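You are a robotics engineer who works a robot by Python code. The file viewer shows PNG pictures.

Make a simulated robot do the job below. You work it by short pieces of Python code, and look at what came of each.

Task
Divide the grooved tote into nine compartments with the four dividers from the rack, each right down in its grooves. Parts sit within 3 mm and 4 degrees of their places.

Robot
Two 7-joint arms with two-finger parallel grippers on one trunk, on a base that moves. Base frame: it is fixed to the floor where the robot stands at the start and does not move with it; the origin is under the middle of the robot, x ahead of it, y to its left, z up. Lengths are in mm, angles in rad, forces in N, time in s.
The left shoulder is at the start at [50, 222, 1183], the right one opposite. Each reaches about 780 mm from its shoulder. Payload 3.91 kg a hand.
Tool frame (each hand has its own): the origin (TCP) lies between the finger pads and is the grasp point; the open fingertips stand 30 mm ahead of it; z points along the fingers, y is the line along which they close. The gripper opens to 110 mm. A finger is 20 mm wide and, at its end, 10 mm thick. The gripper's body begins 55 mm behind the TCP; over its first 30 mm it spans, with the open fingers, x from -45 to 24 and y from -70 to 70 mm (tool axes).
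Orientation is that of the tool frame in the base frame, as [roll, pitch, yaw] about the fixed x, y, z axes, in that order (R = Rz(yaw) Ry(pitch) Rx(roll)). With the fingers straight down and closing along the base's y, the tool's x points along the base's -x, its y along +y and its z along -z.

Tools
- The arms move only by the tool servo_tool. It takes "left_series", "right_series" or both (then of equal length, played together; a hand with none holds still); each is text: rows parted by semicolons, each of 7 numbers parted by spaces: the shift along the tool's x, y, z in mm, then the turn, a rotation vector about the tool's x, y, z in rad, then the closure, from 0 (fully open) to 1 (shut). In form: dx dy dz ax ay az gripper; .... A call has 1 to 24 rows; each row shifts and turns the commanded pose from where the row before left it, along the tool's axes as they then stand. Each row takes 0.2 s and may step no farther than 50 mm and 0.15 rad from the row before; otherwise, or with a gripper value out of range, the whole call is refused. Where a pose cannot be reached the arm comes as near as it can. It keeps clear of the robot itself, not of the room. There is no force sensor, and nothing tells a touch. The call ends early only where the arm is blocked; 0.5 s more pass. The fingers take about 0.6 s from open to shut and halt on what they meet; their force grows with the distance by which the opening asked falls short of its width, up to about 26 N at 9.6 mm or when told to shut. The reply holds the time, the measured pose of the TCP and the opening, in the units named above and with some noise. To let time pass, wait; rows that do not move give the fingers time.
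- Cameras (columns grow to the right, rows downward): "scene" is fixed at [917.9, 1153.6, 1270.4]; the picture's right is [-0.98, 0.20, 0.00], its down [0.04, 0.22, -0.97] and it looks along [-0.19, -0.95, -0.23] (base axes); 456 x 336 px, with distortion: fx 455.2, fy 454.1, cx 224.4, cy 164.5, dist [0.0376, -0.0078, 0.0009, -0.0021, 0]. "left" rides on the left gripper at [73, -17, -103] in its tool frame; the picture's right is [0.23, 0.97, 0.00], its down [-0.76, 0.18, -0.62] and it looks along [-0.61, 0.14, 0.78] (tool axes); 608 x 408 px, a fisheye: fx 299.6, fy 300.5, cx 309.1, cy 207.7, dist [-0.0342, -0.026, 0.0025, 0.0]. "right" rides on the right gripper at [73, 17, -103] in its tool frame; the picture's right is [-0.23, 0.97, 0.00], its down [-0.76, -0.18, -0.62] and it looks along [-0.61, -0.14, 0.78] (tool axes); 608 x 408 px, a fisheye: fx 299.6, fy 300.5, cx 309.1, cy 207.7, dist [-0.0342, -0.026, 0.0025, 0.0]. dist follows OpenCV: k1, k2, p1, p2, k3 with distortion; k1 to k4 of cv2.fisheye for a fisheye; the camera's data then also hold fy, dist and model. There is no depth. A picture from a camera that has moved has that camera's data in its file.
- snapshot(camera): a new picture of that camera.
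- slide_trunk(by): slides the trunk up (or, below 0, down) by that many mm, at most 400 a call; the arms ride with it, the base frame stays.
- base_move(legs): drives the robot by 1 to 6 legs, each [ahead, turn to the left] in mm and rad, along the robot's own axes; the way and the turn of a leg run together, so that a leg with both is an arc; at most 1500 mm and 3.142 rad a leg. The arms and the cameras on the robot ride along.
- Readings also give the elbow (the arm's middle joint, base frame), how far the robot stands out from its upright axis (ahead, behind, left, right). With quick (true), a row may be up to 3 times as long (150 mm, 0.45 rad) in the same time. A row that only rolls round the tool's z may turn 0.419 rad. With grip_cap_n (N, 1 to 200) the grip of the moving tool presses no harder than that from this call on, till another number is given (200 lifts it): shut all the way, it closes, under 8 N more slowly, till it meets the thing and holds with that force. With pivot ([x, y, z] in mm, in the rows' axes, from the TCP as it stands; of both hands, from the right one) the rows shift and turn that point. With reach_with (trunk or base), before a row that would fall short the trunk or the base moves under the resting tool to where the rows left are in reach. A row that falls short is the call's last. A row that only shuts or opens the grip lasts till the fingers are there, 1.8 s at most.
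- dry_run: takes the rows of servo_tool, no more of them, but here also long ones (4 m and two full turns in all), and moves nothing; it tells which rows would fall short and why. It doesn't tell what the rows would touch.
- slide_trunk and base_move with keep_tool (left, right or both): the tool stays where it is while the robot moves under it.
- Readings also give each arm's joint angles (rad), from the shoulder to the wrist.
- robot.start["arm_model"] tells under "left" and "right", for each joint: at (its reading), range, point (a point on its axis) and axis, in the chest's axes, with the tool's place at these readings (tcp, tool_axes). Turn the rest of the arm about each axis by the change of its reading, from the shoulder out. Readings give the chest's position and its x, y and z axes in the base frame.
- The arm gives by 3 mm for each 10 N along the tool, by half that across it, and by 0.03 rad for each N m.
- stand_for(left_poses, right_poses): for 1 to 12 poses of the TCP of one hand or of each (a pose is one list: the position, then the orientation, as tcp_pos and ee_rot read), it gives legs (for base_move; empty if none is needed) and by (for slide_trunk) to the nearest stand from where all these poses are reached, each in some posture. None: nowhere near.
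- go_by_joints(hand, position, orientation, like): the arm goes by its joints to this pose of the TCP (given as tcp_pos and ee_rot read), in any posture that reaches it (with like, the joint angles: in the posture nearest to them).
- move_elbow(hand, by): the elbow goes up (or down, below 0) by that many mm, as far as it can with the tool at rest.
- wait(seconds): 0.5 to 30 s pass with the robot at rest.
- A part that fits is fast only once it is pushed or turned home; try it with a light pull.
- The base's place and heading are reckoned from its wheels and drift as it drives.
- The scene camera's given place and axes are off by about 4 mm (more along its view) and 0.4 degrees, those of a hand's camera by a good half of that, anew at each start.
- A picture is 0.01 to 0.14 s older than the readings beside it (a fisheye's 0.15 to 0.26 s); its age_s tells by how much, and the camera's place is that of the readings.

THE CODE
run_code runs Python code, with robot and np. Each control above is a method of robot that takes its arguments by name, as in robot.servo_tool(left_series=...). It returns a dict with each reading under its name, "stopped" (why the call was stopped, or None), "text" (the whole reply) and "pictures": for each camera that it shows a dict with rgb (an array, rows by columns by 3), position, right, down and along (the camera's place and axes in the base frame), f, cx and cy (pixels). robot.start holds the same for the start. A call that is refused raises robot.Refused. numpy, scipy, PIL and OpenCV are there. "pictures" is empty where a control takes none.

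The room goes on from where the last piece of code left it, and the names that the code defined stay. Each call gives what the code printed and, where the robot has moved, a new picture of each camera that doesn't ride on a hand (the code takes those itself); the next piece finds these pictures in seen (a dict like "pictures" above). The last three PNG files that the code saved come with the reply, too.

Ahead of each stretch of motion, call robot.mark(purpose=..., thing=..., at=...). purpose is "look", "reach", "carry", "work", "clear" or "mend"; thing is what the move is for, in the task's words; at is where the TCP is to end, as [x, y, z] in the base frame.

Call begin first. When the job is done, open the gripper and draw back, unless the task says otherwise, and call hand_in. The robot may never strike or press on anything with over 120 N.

Request:
begin()

```text
The code runs in /workdir/runs/start0.
time_s: 0.0
left_tcp_pos: [440.9, 180.3, 1180.0]
left_ee_rot: [3.142, 0.0, -3.141]
left_opening: 109.9
left_joint angles: [2.389, 0.609, -2.108, 1.611, -0.929, 1.555, -2.328]
left_elbow: [227.5, 376.2, 1359.4]
right_tcp_pos: [302.9, -156.6, 1124.5]
right_ee_rot: [-3.14, 0.0, -3.141]
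right_opening: 109.9
right_joint angles: [2.011, 0.862, -1.531, 2.236, -1.112, 1.684, -1.737]
right_elbow: [238.8, -435.4, 1272.9]
trunk travel left (down, up): [-425.0, 57.0]
robot x, y, heading: [1.8, 1.4, -0.005]
stands out: [489.0, 293.0, 452.0, 495.0]
chest position: [-0.5, 0.2, 1182.4]
chest axes: [[1.0, 0.0, 0.0], [0.0, 1.0, 0.0], [0.0, 0.0, 1.0]]
at 0 s; pictures: scene
```

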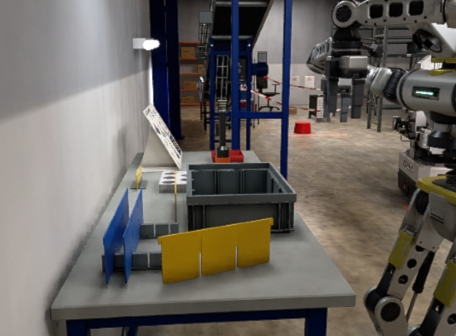

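```python
import numpy as np, cv2, json
from PIL import Image
print(robot.start.keys())
for k,v in robot.start.items():
    if k not in('pictures','text'): print(k,v)
P={}
for c in ['scene','left','right']:
    r=robot.snapshot(camera=c)
    p=r['pictures'][c]; P[c]=p
    print(c,{k:v for k,v in p.items() if k!='rgb'})
    im=Image.fromarray(p['rgb']); s=3 if c=='scene' else 2
    im.resize((im.width*s,im.height*s),Image.LANCZOS).save(c+'0.png')
```

```text
dict_keys(['stopped', 'text', 'time_s', 'left_tcp_pos', 'left_ee_rot', 'left_opening', 'left_joint angles', 'left_elbow', 'right_tcp_pos', 'right_ee_rot', 'right_opening', 'right_joint angles', 'right_elbow', 'trunk travel left (down, up)', 'robot x, y, heading', 'stands out', 'chest position', 'chest axes', 'pictures', 'arm_model'])
stopped None
time_s 0.0
left_tcp_pos [440.9, 180.3, 1180.0]
left_ee_rot [3.142, 0.0, -3.141]
left_opening 109.9
left_joint angles [2.389, 0.609, -2.108, 1.611, -0.929, 1.555, -2.328]
left_elbow [227.5, 376.2, 1359.4]
right_tcp_pos [302.9, -156.6, 1124.5]
right_ee_rot [-3.14, 0.0, -3.141]
right_opening 109.9
right_joint angles [2.011, 0.862, -1.531, 2.236, -1.112, 1.684, -1.737]
right_elbow [238.8, -435.4, 1272.9]
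trunk travel left (down, up) [-425.0, 57.0]
robot x, y, heading [1.8, 1.4, -0.005]
stands out [489.0, 293.0, 452.0, 495.0]
chest position [-0.5, 0.2, 1182.4]
chest axes [[1.0, 0.0, 0.0], [0.0, 1.0, 0.0], [0.0, 0.0, 1.0]]
arm_model {'left': {'at': [2.38988, 0.60895, -2.10871, 1.61024, -0.92852, 1.55579, -2.32809], 'range': [[-1.15192, 2.96706], [-0.40143, 2.56563], [-2.56563, 2.56563], [0.03491, 2.51327], [-2.86234, 2.86234], [-2.00713, 2.00713], [-3.00197, 3.00197]], 'point': [[50.0, 157.8, 0.0], [50.0, 222.2, 0.0], [100.0, 273.3, 53.5], [230.9, 378.4, 178.5], [306.0, 322.3, 189.1], [440.5, 180.0, 186.2], [440.6, 180.0, 131.2]], 'axis': [[0.0, -1.0, 0.0], [-0.7305, 0.0, 0.6829], [-0.5602, -0.572, -0.5992], [0.4272, 0.4203, -0.8006], [-0.6871, 0.7264, 0.0147], [0.7265, 0.6872, 0.0001], [-0.0002, 0.0001, 1.0]], 'slides': [False, False, False, False, False, False, False], 'tcp': [440.6, 180.0, -3.8], 'tool_axes': [[-1.0, -0.0003, -0.0002], [-0.0003, 1.0, -0.0001], [0.0002, -0.0001, -1.0]]}, 'right': {'at': [2.01097, 0.86219, -1.5303, 2.23507, -1.11177, 1.68337, -1.73643], 'range': [[-1.15192, 2.96706], [-0.40143, 2.56563], [-2.56563, 2.56563], [0.03491, 2.51327], [-2.86234, 2.86234], [-2.00713, 2.00713], [-3.00197, 3.00197]], 'point': [[50.0, -157.8, 0.0], [50.0, -222.2, 0.0], [102.6, -290.0, 24.8], [238.6, -435.2, 89.7], [271.2, -348.8, 108.9], [303.3, -156.9, 130.9], [303.3, -156.9, 75.9]], 'axis': [[0.0, -1.0, 0.0], [0.4262, 0.0, -0.9046], [0.5888, -0.7592, 0.2774], [-0.4536, -0.0263, 0.8908], [0.1637, 0.9801, 0.1124], [-0.9863, 0.1648, 0.0], [0.0, 0.0, -1.0]], 'slides': [False, False, False, False, False, False, False], 'tcp': [303.3, -156.9, -59.1], 'tool_axes': [[-1.0, 0.0, 0.0], [0.0, 1.0, 0.0], [0.0, 0.0, -1.0]]}}
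scene {'position': array([ 917.9, 1153.6, 1270.4]), 'right': array([-0.9802,  0.1982,  0.    ]), 'down': array([ 0.0449,  0.2217, -0.9741]), 'along': array([-0.1931, -0.9547, -0.2262]), 'f': 455.2, 'cx': 224.4, 'cy': 164.5, 'fy': 454.1, 'dist': array([ 0.0376, -0.0078,  0.0009, -0.0021,  0.    ]), 'model': 'radial', 'age_s': 0.103}
left {'position': array([ 367.2,  162.1, 1282. ]), 'right': array([-0.2278,  0.9737, -0.0013]), 'down': array([0.7614, 0.1789, 0.6231]), 'along': array([ 0.6069,  0.1409, -0.7821]), 'f': 299.6, 'cx': 309.1, 'cy': 207.7, 'fy': 300.5, 'dist': array([-0.0342, -0.026 ,  0.0025,  0.    ]), 'model': 'fisheye', 'age_s': 0.19}
right {'position': array([ 230.3, -139.7, 1227.3]), 'right': array([ 0.2266,  0.974 , -0.0011]), 'down': array([ 0.7618, -0.1765,  0.6233]), 'along': array([ 0.6068, -0.1421, -0.7821]), 'f': 299.6, 'cx': 309.1, 'cy': 207.7, 'fy': 300.5, 'dist': array([-0.0342, -0.026 ,  0.0025,  0.    ]), 'model': 'fisheye', 'age_s': 0.181}
at 0 s; pictures: scene0.png, left0.png, right0.png
```

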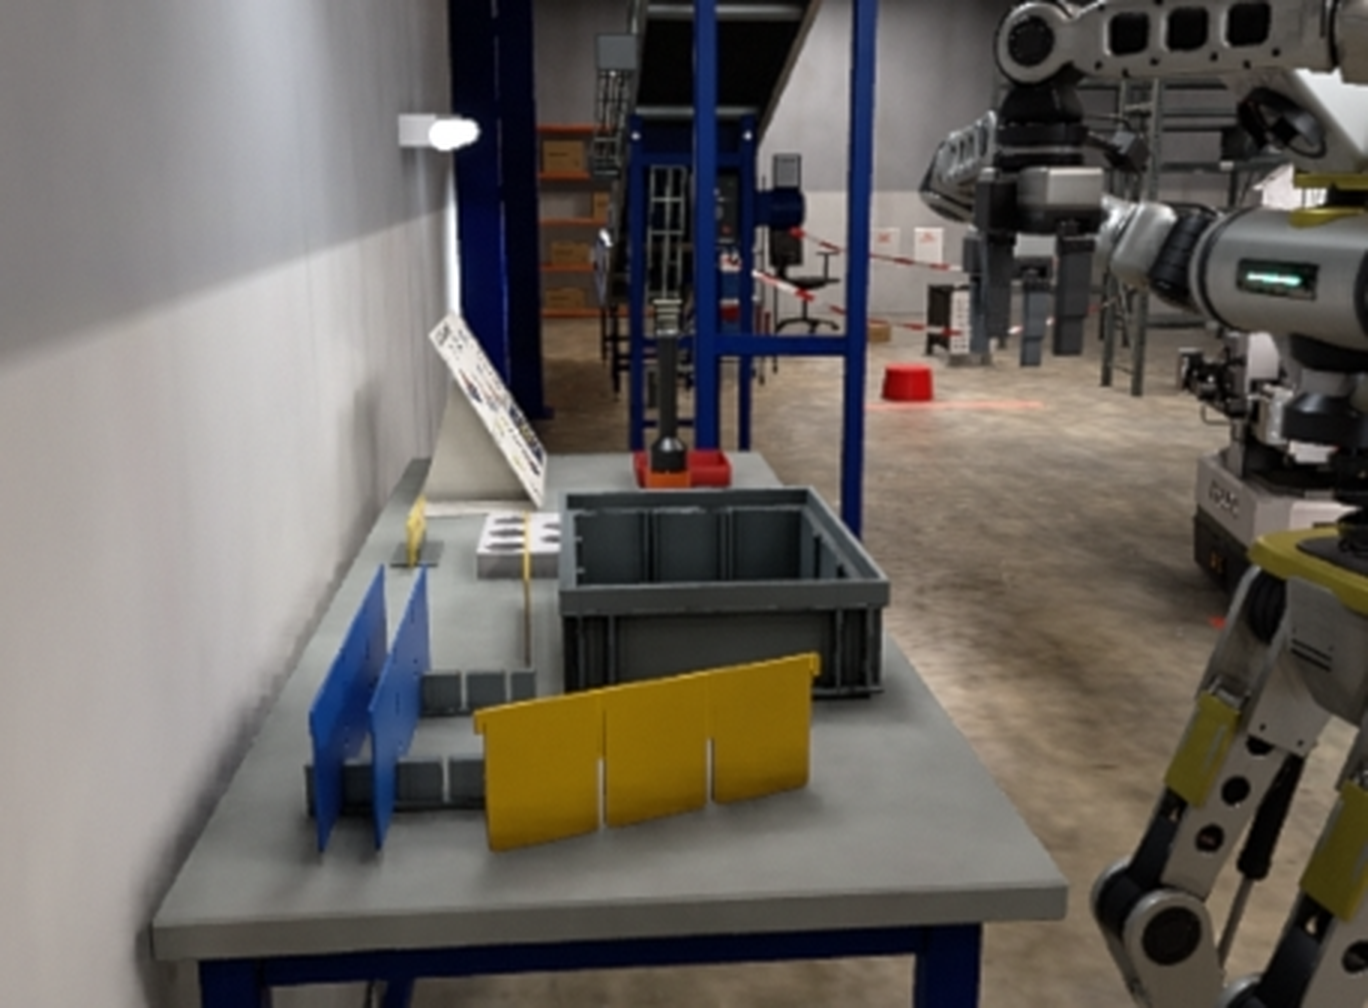

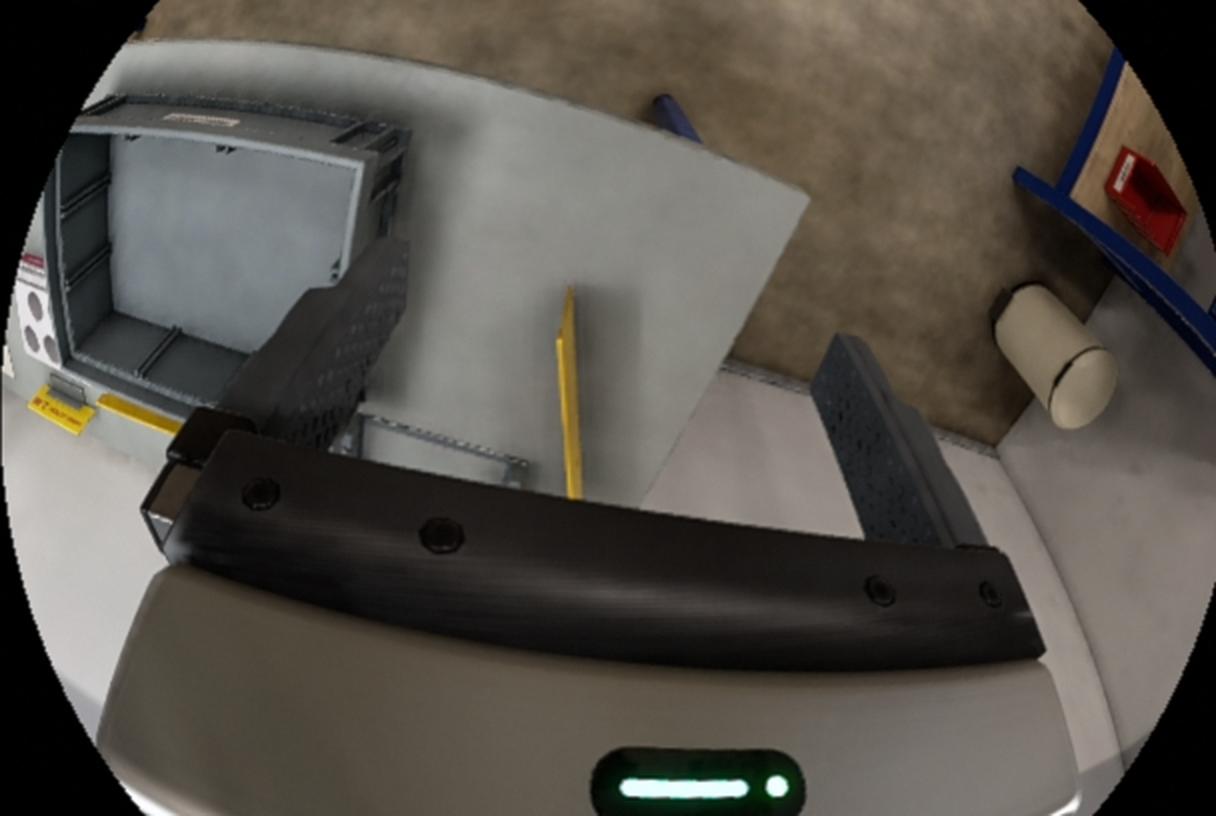

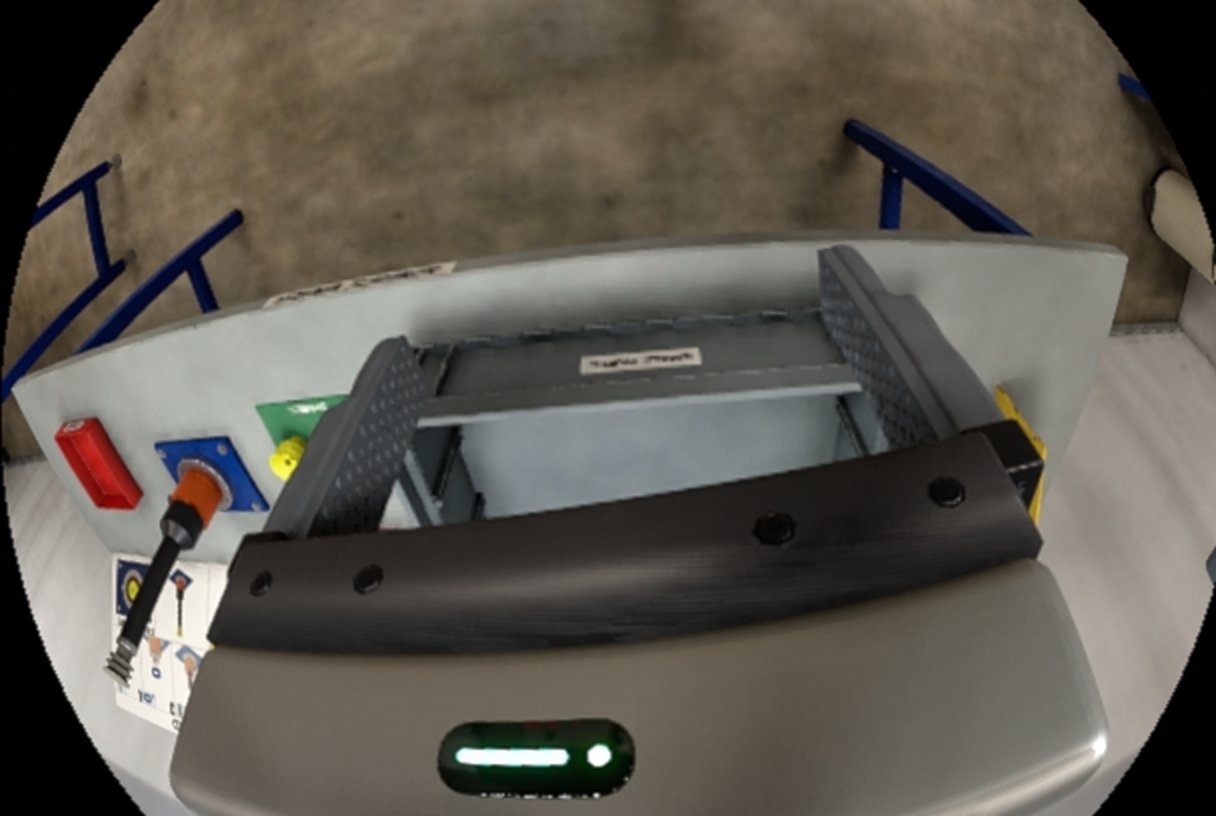

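```python
def crop(p,box,s,name,grid=True,gamma=1.0):
    rgb=p['rgb'] if isinstance(p,dict) else p
    x0,y0,x1,y1=box
    a=rgb[y0:y1,x0:x1].astype(np.float32)/255
    a=(a**gamma*255).astype(np.uint8)
    a=cv2.resize(a,None,fx=s,fy=s,interpolation=cv2.INTER_CUBIC)
    a=np.ascontiguousarray(a)
    if grid:
        st=10 if s>=6 else 20
        for x in range((x0//st+1)*st,x1,st):
            X=int((x-x0+0.5)*s); cv2.line(a,(X,0),(X,8),(255,0,0),1); cv2.putText(a,str(x),(X-12,20),0,0.35,(255,0,0),1)
        for y in range((y0//st+1)*st,y1,st):
            Y=int((y-y0+0.5)*s); cv2.line(a,(0,Y),(8,Y),(255,0,0),1); cv2.putText(a,str(y),(10,Y+4),0,0.35,(255,0,0),1)
    Image.fromarray(a).save(name); return a
def avg(cam,n=8):
    ps=[robot.snapshot(camera=cam)['pictures'][cam] for i in range(n)]
    p=dict(ps[0]); p['rgb']=np.mean([q['rgb'].astype(float) for q in ps],0).round().astype(np.uint8)
    for k in ['position','right','down','along']: p[k]=np.mean([q[k] for q in ps],0)
    return p
S0=avg('scene');L0=avg('left');R0=avg('right')
crop(S0,(90,150,310,300),6,'a.png',gamma=0.75)
crop(L0,(0,30,320,270),4,'b.png',gamma=0.75)
crop(S0,(175,150,305,240),10,'c.png',gamma=0.6)
```

```text
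at 0 s; pictures: a.png, b.png, c.png
```

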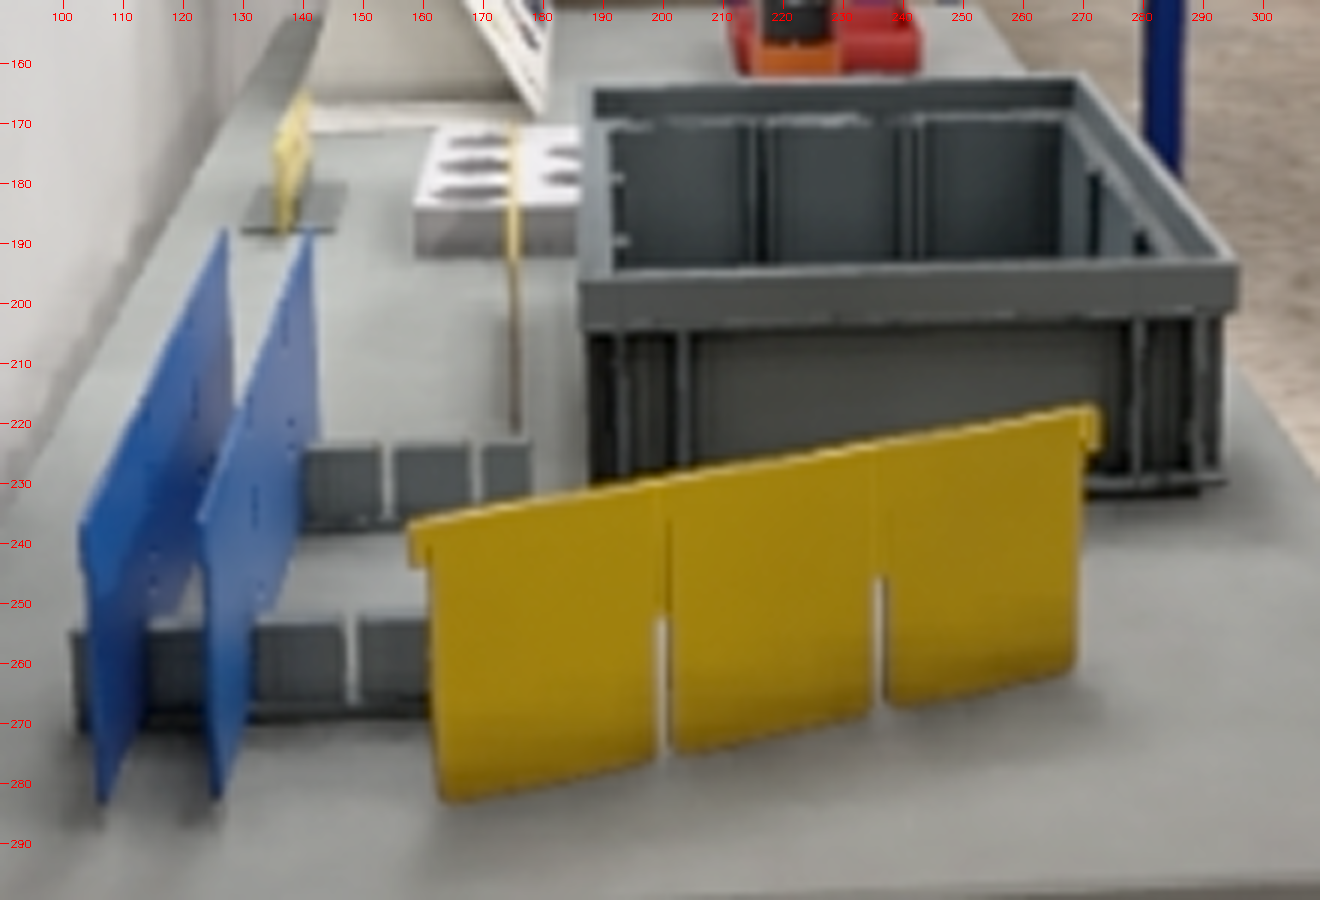

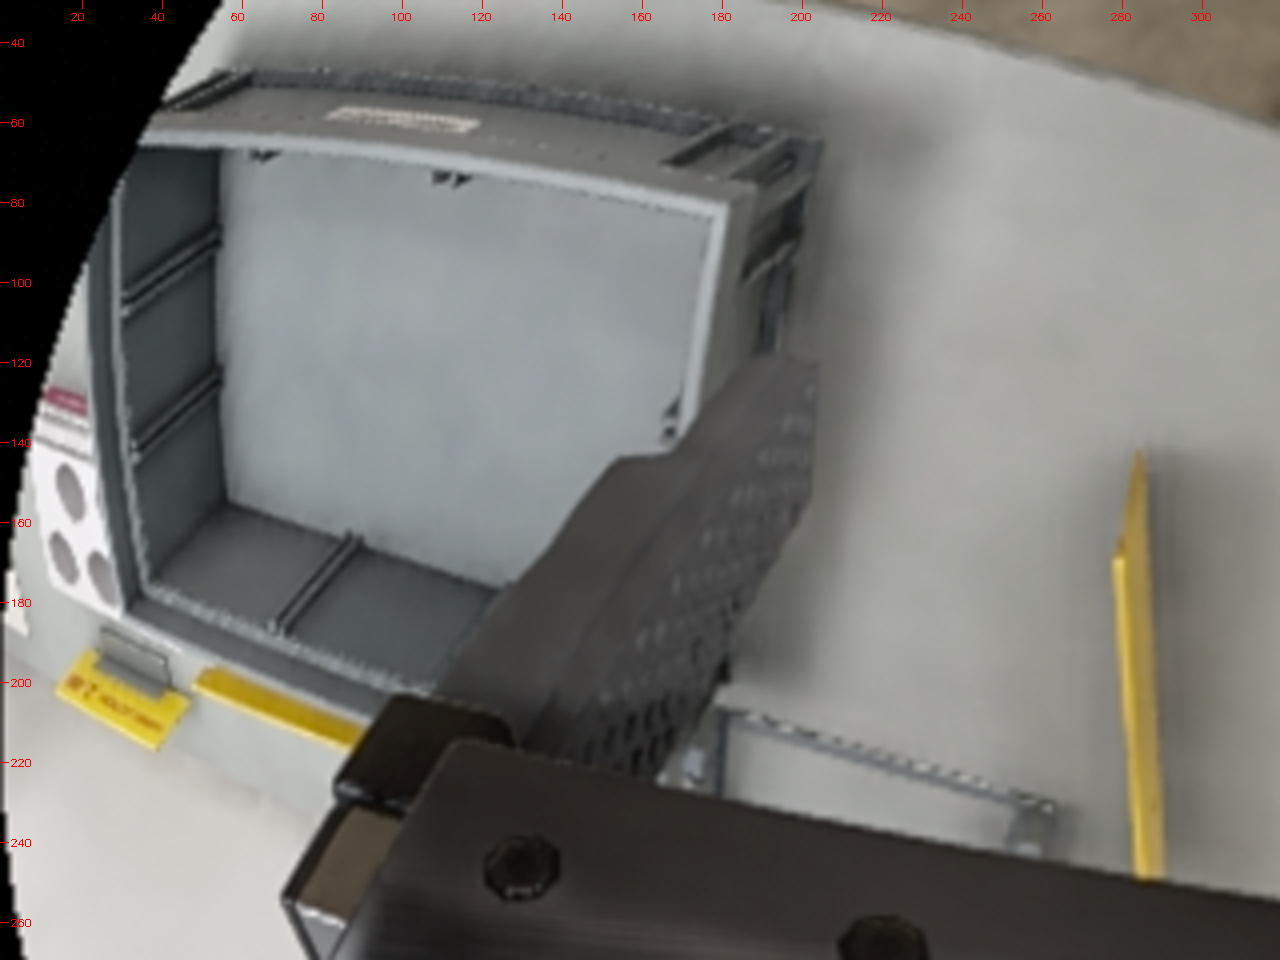

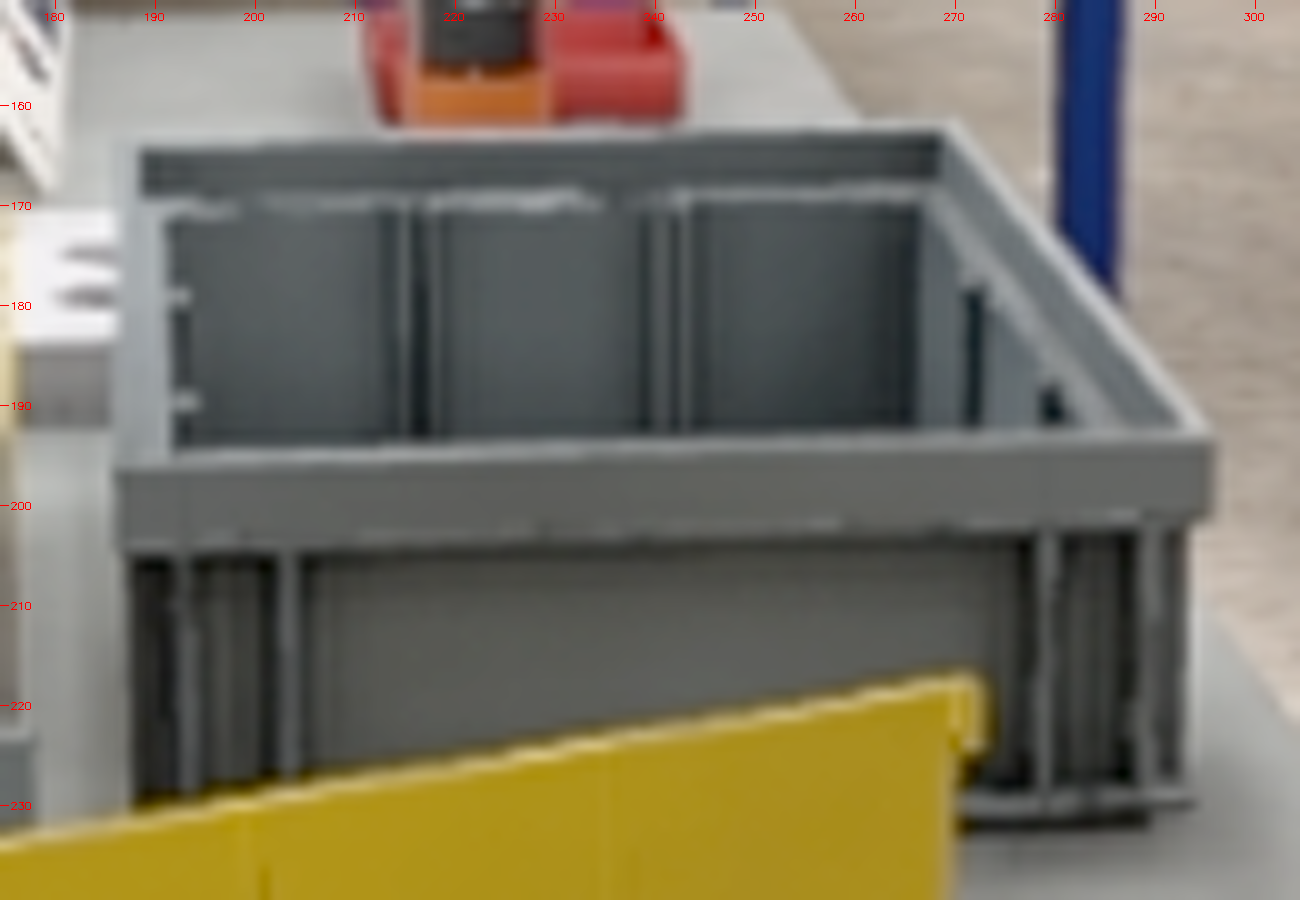

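```python
from scipy.spatial.transform import Rotation as Rot
from scipy.optimize import least_squares
def Rc(p):
    M=np.array([p['right'],p['down'],p['along']],float)
    U,_,Vt=np.linalg.svd(M); return U@Vt
def Kc(p): return np.array([[p['f'],0,p['cx']],[0,p['fy'],p['cy']],[0,0,1.]])
def proj(p,X):
    X=np.atleast_2d(np.array(X,float)); c=(X-p['position'])@Rc(p).T
    d=p['dist']
    if p['model']=='fisheye':
        r=np.hypot(c[:,0],c[:,1]); th=np.arctan2(r,c[:,2])
        td=th*(1+d[0]*th**2+d[1]*th**4+d[2]*th**6+d[3]*th**8)
        s=td/np.maximum(r,1e-9); x=c[:,0]*s;y=c[:,1]*s
    else:
        a=c[:,0]/c[:,2];b=c[:,1]/c[:,2];r2=a*a+b*b
        k=1+d[0]*r2+d[1]*r2**2+d[4]*r2**3
        x=a*k+2*d[2]*a*b+d[3]*(r2+2*a*a); y=b*k+d[2]*(r2+2*b*b)+2*d[3]*a*b
    return np.stack([p['f']*x+p['cx'],p['fy']*y+p['cy']],1)
def ray(p,uv):
    uv=np.array(uv,float).reshape(-1,2)
    if p['model']=='fisheye':
        x=(uv[:,0]-p['cx'])/p['f'];y=(uv[:,1]-p['cy'])/p['fy'];td=np.hypot(x,y);th=td.copy();d=p['dist']
        for i in range(30):
            f=th*(1+d[0]*th**2+d[1]*th**4+d[2]*th**6)-td; g=1+3*d[0]*th**2+5*d[1]*th**4+7*d[2]*th**6
            th=th-f/g
        s=np.sin(th)/np.maximum(td,1e-9); v=np.stack([x*s,y*s,np.cos(th)],1)
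    else:
        n=cv2.undistortPoints(uv.reshape(-1,1,2),Kc(p),p['dist']).reshape(-1,2)
        v=np.c_[n,np.ones(len(n))]; v/=np.linalg.norm(v,axis=1)[:,None]
    return v@Rc(p)
def onz(p,uv,z):
    v=ray(p,uv); return p['position']+v*((z-p['position'][2])/v[:,2])[:,None]
def tri(*obs):
    A=np.zeros((3,3));b=np.zeros(3)
    for p,uv in obs:
        v=ray(p,uv)[0];M=np.eye(3)-np.outer(v,v);A+=M;b+=M@p['position']
    X=np.linalg.solve(A,b)
    return X.round(1),[ (proj(p,X)[0]-uv).round(1) for p,uv in obs]
np.set_printoptions(suppress=True,precision=2,linewidth=150)
print('table corner',tri((S0,(355.5,294.5)),(L0,(404.5,98.5)),(R0,(563,128))))
print('yellow near top',tri((S0,(273,217)),(L0,(279.5,168.5))))
print('yellow near bottom',tri((S0,(269,261)),(L0,(284.5,142))))
print('tote corner top',tri((S0,(296,193.3)),(L0,(181.5,80))))
print('tote corner top far',tri((S0,(186,163)),(L0,(30,183))))
crop(R0,(170,110,560,280),3.5,'a.png',gamma=0.75)
crop(L0,(160,130,330,270),8,'b.png',gamma=0.75)
crop(S0,(90,160,190,295),9,'c.png',gamma=0.7)
```

```text
table corner (array([476.9, 357.5, 790.9]), [array([ 0.4, -0.3]), array([-0.5,  1.7]), array([-0.2, -1.2])])
yellow near top (array([600.3, 170.6, 903.1]), [array([0.3, 0.2]), array([-0.4,  0.5])])
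yellow near bottom (array([609.4, 172.5, 792.6]), [array([-0.1, -0. ]), array([ 0.1, -0.1])])
tote corner top (array([485.4,  14. , 909.1]), [array([0.3, 0.2]), array([-0.5,  0.6])])
tote corner top far (array([ 737.5, -431.1,  906.7]), [array([0. , 0.1]), array([-0.1,  0.1])])
at 0 s; pictures: a.png, b.png, c.png
```

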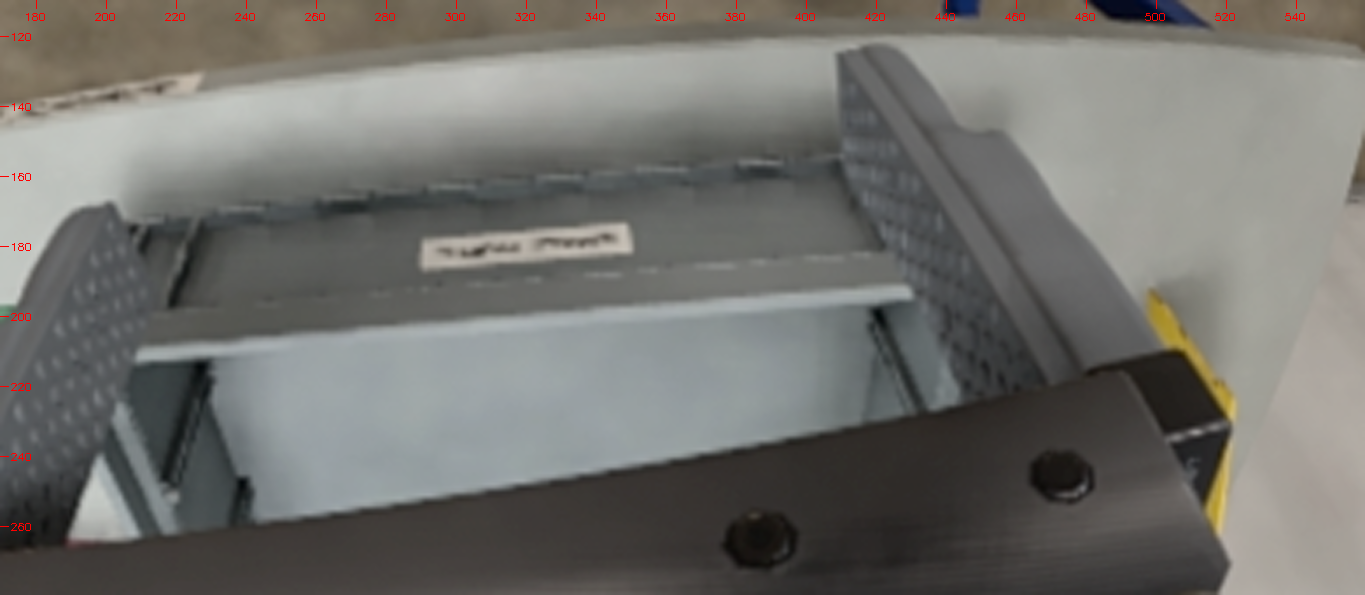

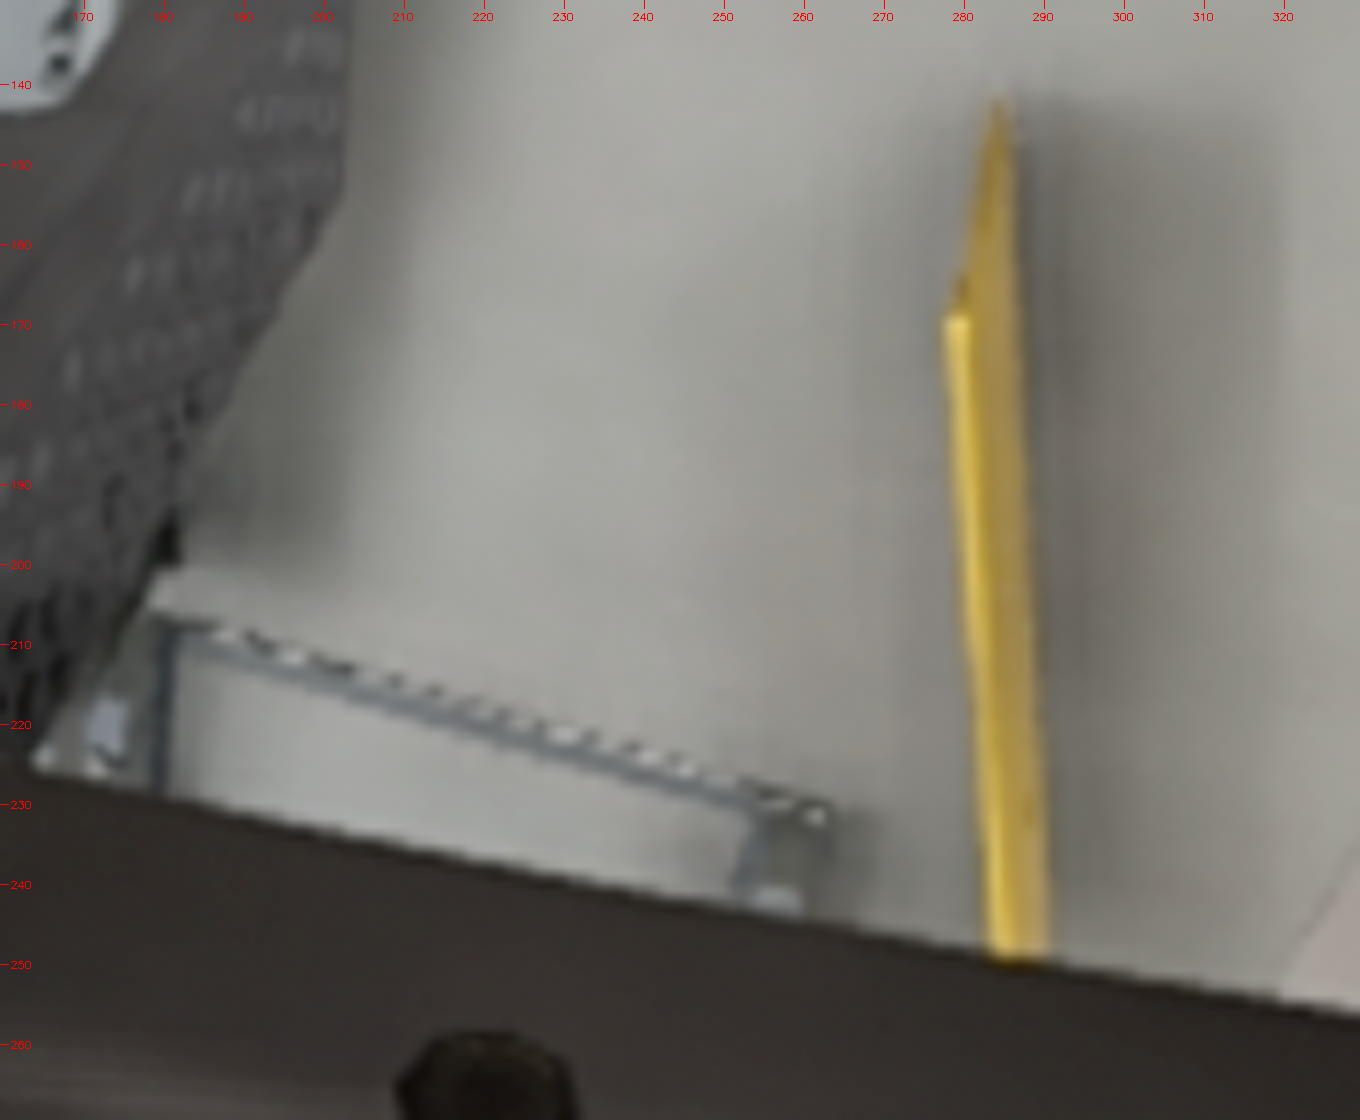

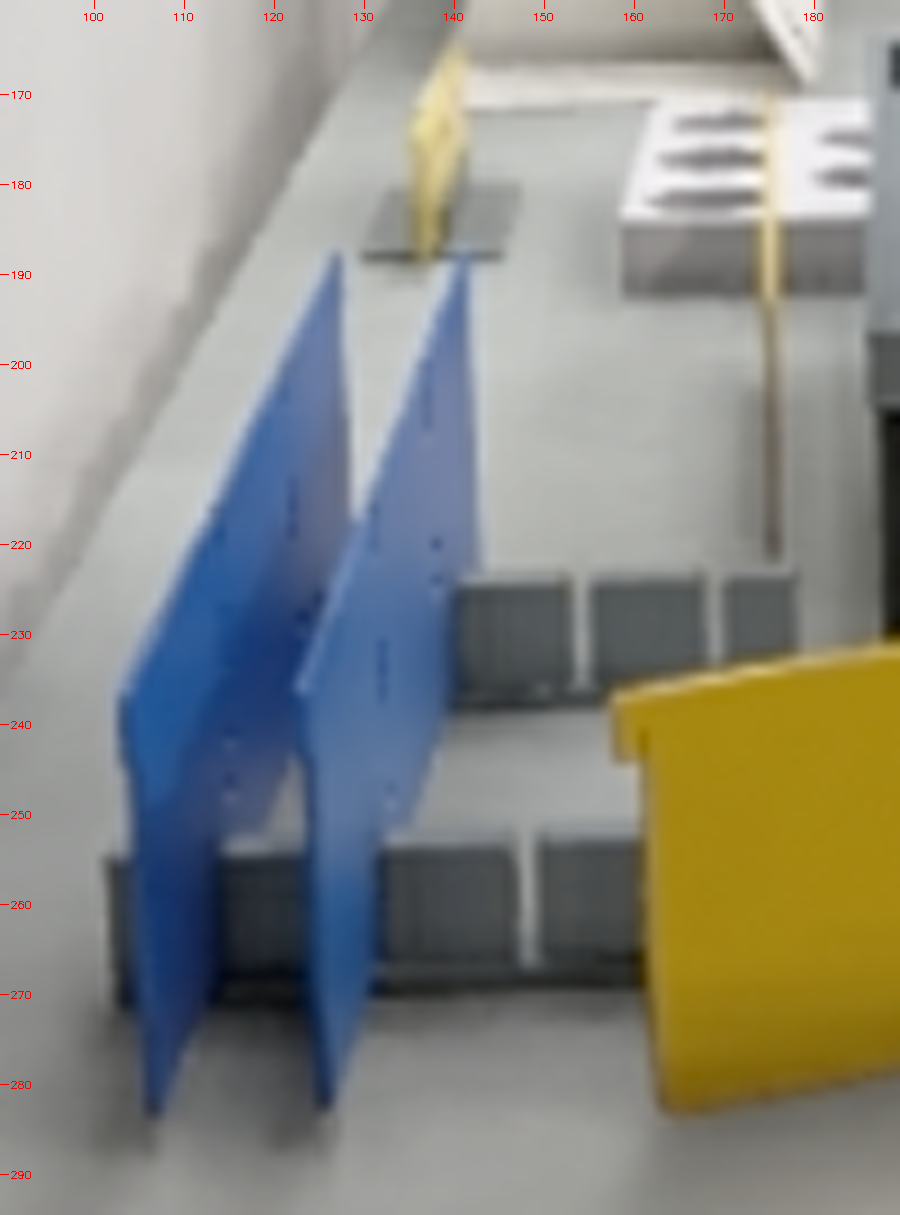

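```python
print('tote top corners scene',onz(S0,[(296,193.3),(186,196),(186,163),(270,161.5)],910))
print('tote L',onz(L0,[(181.5,80),(30,183)],910))
print('yellow1 top',onz(S0,[(273,217),(157.8,236.5)],903)); print('bot',onz(S0,[(269,261),(163,283.3)],791))
print('yellow1 L', onz(L0,[(279.2,168.5),(284.7,249)],903))
print('yellow2 top',onz(S0,[(175,170.5),(175.3,192)],903),onz(S0,[(175.5,221.5)],791), onz(L0,[(48,200.5),(85,218)],903))
for z in (903,906,910):
  print('blue tops',z,onz(S0,[(127,187.5),(103.5,236.5),(141.2,187.5),(123.3,236)],z))
print('blue bots',onz(S0,[(106.7,283.5),(125.7,283)],796))
print('rack',onz(S0,[(102,272),(178,238),(141,238.5),(160,269.5)],790),onz(L0,[(263,230),(180,206.5)],793))
print('table',onz(S0,[(355.5,294.5),(51,308),(140,153),(253,150.5)],790))
# orthos
def ortho(p,z,xr,yr,s=1.5):
    xs=np.arange(xr[1],xr[0],-1/s); ys=np.arange(yr[1],yr[0],-1/s)
    Y,X=np.meshgrid(ys,xs)
    uv=proj(p,np.c_[X.ravel(),Y.ravel(),np.full(X.size,z)]).astype(np.float32)
    a=cv2.remap(p['rgb'],uv[:,0].reshape(X.shape),uv[:,1].reshape(X.shape),cv2.INTER_CUBIC)
    a=np.ascontiguousarray(((a/255.)**0.75*255).astype(np.uint8))
    st=50 if s<3 else 20
    for x in range(int(np.ceil(xr[0]/st))*st,int(xr[1]),st):
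        r=int((xr[1]-x)*s); cv2.line(a,(0,r),(10,r),(255,0,0),1); cv2.putText(a,str(x),(12,r+4),0,0.4,(255,0,0),1)
    for y in range(int(np.ceil(yr[0]/st))*st,int(yr[1]),st):
        c=int((yr[1]-y)*s); cv2.line(a,(c,0),(c,10),(255,0,0),1); cv2.putText(a,str(y),(c-12,22),0,0.4,(255,0,0),1)
    return a
Image.fromarray(ortho(L0,905,(430,1050),(-520,330))).save('a.png')
Image.fromarray(ortho(S0,905,(430,1050),(-520,330))).save('b.png')
```

```text
tote top corners scene [[ 486.83   15.14  910.  ]
 [ 786.12  -19.63  910.  ]
 [ 739.12 -417.75  910.  ]
 [ 439.7  -381.98  910.  ]]
tote L [[ 484.19   14.99  910.  ]
 [ 733.77 -425.37  910.  ]]
yellow1 top [[600.61 168.75 903.  ]
 [876.3  236.93 903.  ]]
bot [[608.24 169.49 791.  ]
 [868.03 230.95 791.  ]]
yellow1 L [[599.47 170.52 903.  ]
 [765.67 208.8  903.  ]]
yellow2 top [[ 785.35 -342.31  903.  ]
 [ 808.63  -86.95  903.  ]] [[ 804.46 -151.76  791.  ]] [[ 780.17 -369.3   903.  ]
 [ 800.94 -238.69  903.  ]]
blue tops 903 [[ 942.22 -161.78  903.  ]
 [ 988.38  213.22  903.  ]
 [ 901.72 -153.38  903.  ]
 [ 947.61  219.05  903.  ]]
blue tops 906 [[ 942.02 -151.04  906.  ]
 [ 987.81  220.9   906.  ]
 [ 901.85 -142.71  906.  ]
 [ 947.37  226.68  906.  ]]
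blue tops 910 [[ 941.76 -136.72  910.  ]
 [ 987.04  231.14  910.  ]
 [ 902.02 -128.48  910.  ]
 [ 947.04  236.86  910.  ]]
blue bots [[987.26 216.18 796.  ]
 [947.3  222.48 796.  ]]
rack [[1001.42  145.31  790.  ]
 [ 809.91  -22.76  790.  ]
 [ 909.24  -39.92  790.  ]
 [ 870.19  160.25  790.  ]] [[832.45 164.03 793.  ]
 [809.46 -31.98 793.  ]]
table [[  477.59   357.08   790.  ]
 [ 1089.82   284.26   790.  ]
 [  887.09 -1222.85   790.  ]
 [  290.81 -1170.77   790.  ]]
at 0 s; pictures: a.png, b.png
```

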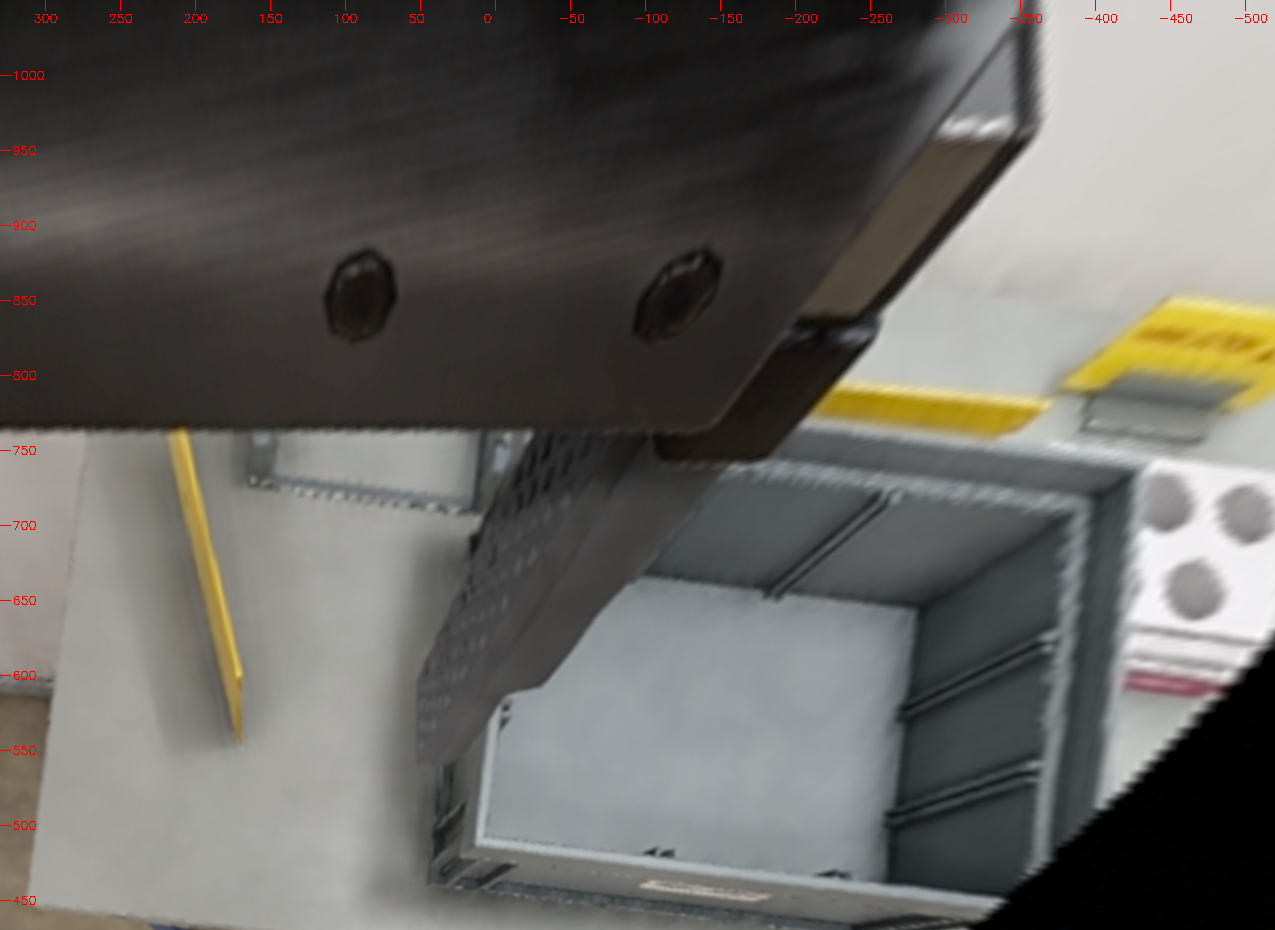

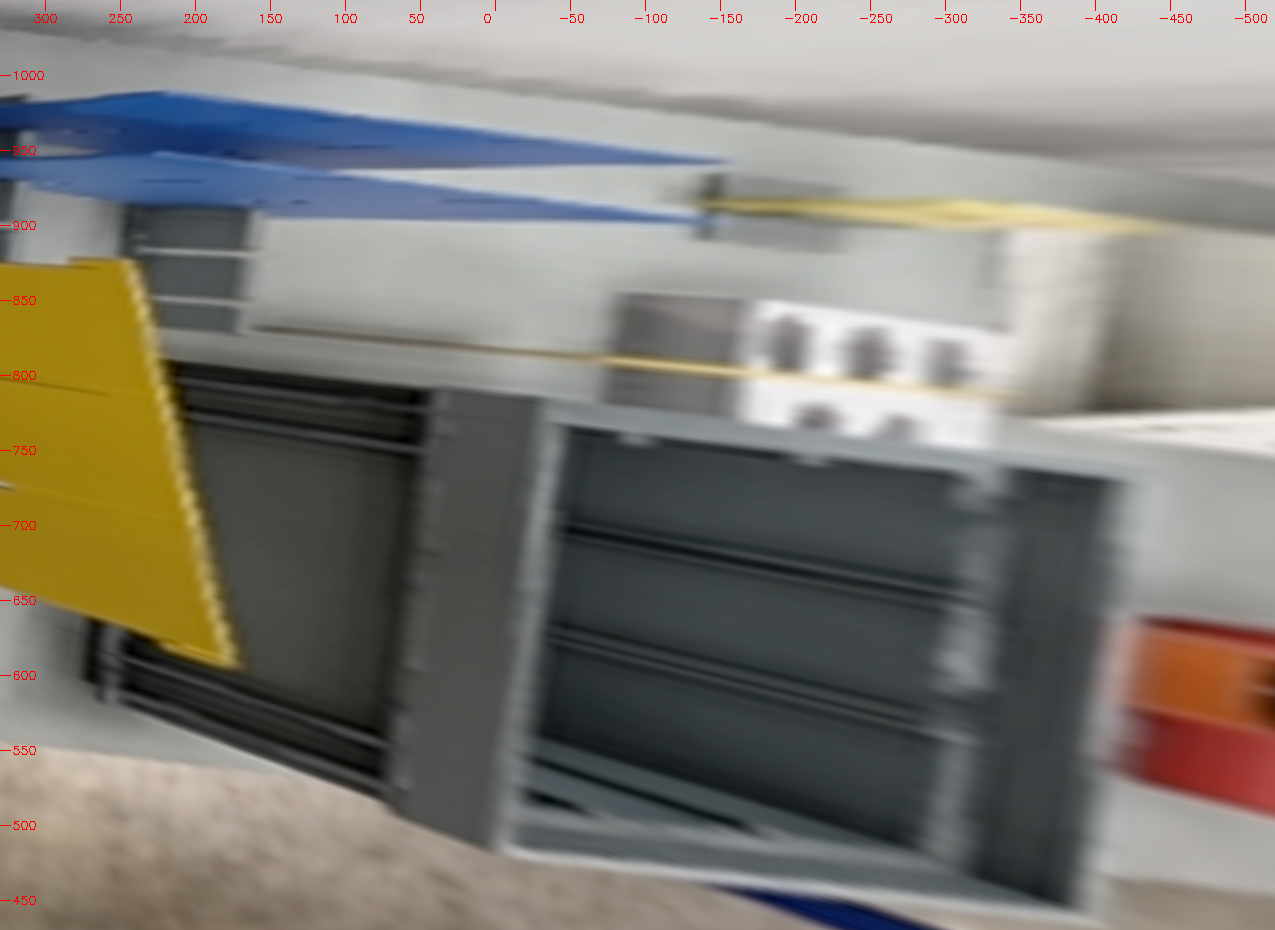

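```python
def Rdown(yawdeg,tilt=0):
    # tool x points along base angle yawdeg (camera side); fingers down; tilt about tool y
    a=np.radians(yawdeg); x=np.array([np.cos(a),np.sin(a),0]); z=np.array([0,0,-1.]); y=np.cross(z,x)
    return np.c_[x,y,z]@Rot.from_rotvec([0,np.radians(tilt),0]).as_matrix()
def eul(R): return Rot.from_matrix(R).as_euler('xyz')
def pose(p,R): return [float(v) for v in list(p)+list(eul(R))]
for hand in ['left','right']:
  for yaw in (83,-97):
    for name,pts in [('b1',[(925,35,890),(925,35,1040)]),('b2',[(965,28,890),(965,28,1040)]),('b2+tote',[(965,28,890),(965,28,1040),(655,-206,890),(655,-206,1030)])]:
        try:
            r=robot.stand_for(**{hand+'_poses':[pose(p,Rdown(yaw)) for p in pts]})
            print(hand,yaw,name,r['text'])
        except Exception as e: print(hand,yaw,name,e)
def ony(p,uv,y):
    v=ray(p,uv); return p['position']+v*((y-p['position'][1])/v[:,1])[:,None]
for y in (0,100): print(y,ony(S0,[(364,300),(417,183),(416,192),(398,232),(399,335),(400,85)],y))
crop(S0,(300,0,456,336),4,'a.png',gamma=0.6)
```

```text
left 83 b1 legs: [[225.0, 0.0], [0.0, -1.047]]
by: 0.0
left 83 b2 legs: [[225.0, 0.0], [0.0, -1.047]]
by: 0.0
left 83 b2+tote legs: [[225.0, 0.0], [0.0, -1.047]]
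by: 0.0
left -97 b1 legs: [[225.0, 0.0], [0.0, -1.047]]
by: 0.0
left -97 b2 legs: [[225.0, 0.0], [0.0, -1.047]]
by: 0.0
left -97 b2+tote legs: [[225.0, 0.0], [0.0, -1.047]]
by: 0.0
right 83 b1 legs: [[0.0, 0.321], [237.2, 0.0], [0.0, 0.726]]
by: 0.0
right 83 b2 legs: [[0.0, 0.733], [1009.0, 0.0], [0.0, -0.733]]
by: 0.0
right 83 b2+tote legs: [[0.0, 0.321], [237.2, 0.0], [0.0, 0.726]]
by: 0.0
right -97 b1 legs: [[0.0, 0.321], [237.2, 0.0], [0.0, 0.726]]
by: 0.0
right -97 b2 legs: [[0.0, 0.733], [1009.0, 0.0], [0.0, -0.733]]
by: 0.0
right -97 b2+tote legs: [[0.0, 0.321], [237.2, 0.0], [0.0, 0.726]]
by: 0.0
0 [[ 250.93    0.    553.27]
 [ 109.31    0.    915.12]
 [ 109.7     0.    887.67]
 [ 156.47    0.    766.02]
 [ 122.32    0.    418.56]
 [ 191.35    0.   1199.6 ]]
100 [[ 308.75  100.    615.43]
 [ 179.41  100.    945.92]
 [ 179.76  100.    920.85]
 [ 222.47  100.    809.74]
 [ 191.29  100.    492.4 ]
 [ 254.33  100.   1205.74]]
at 0 s; pictures: scene, a.png
```

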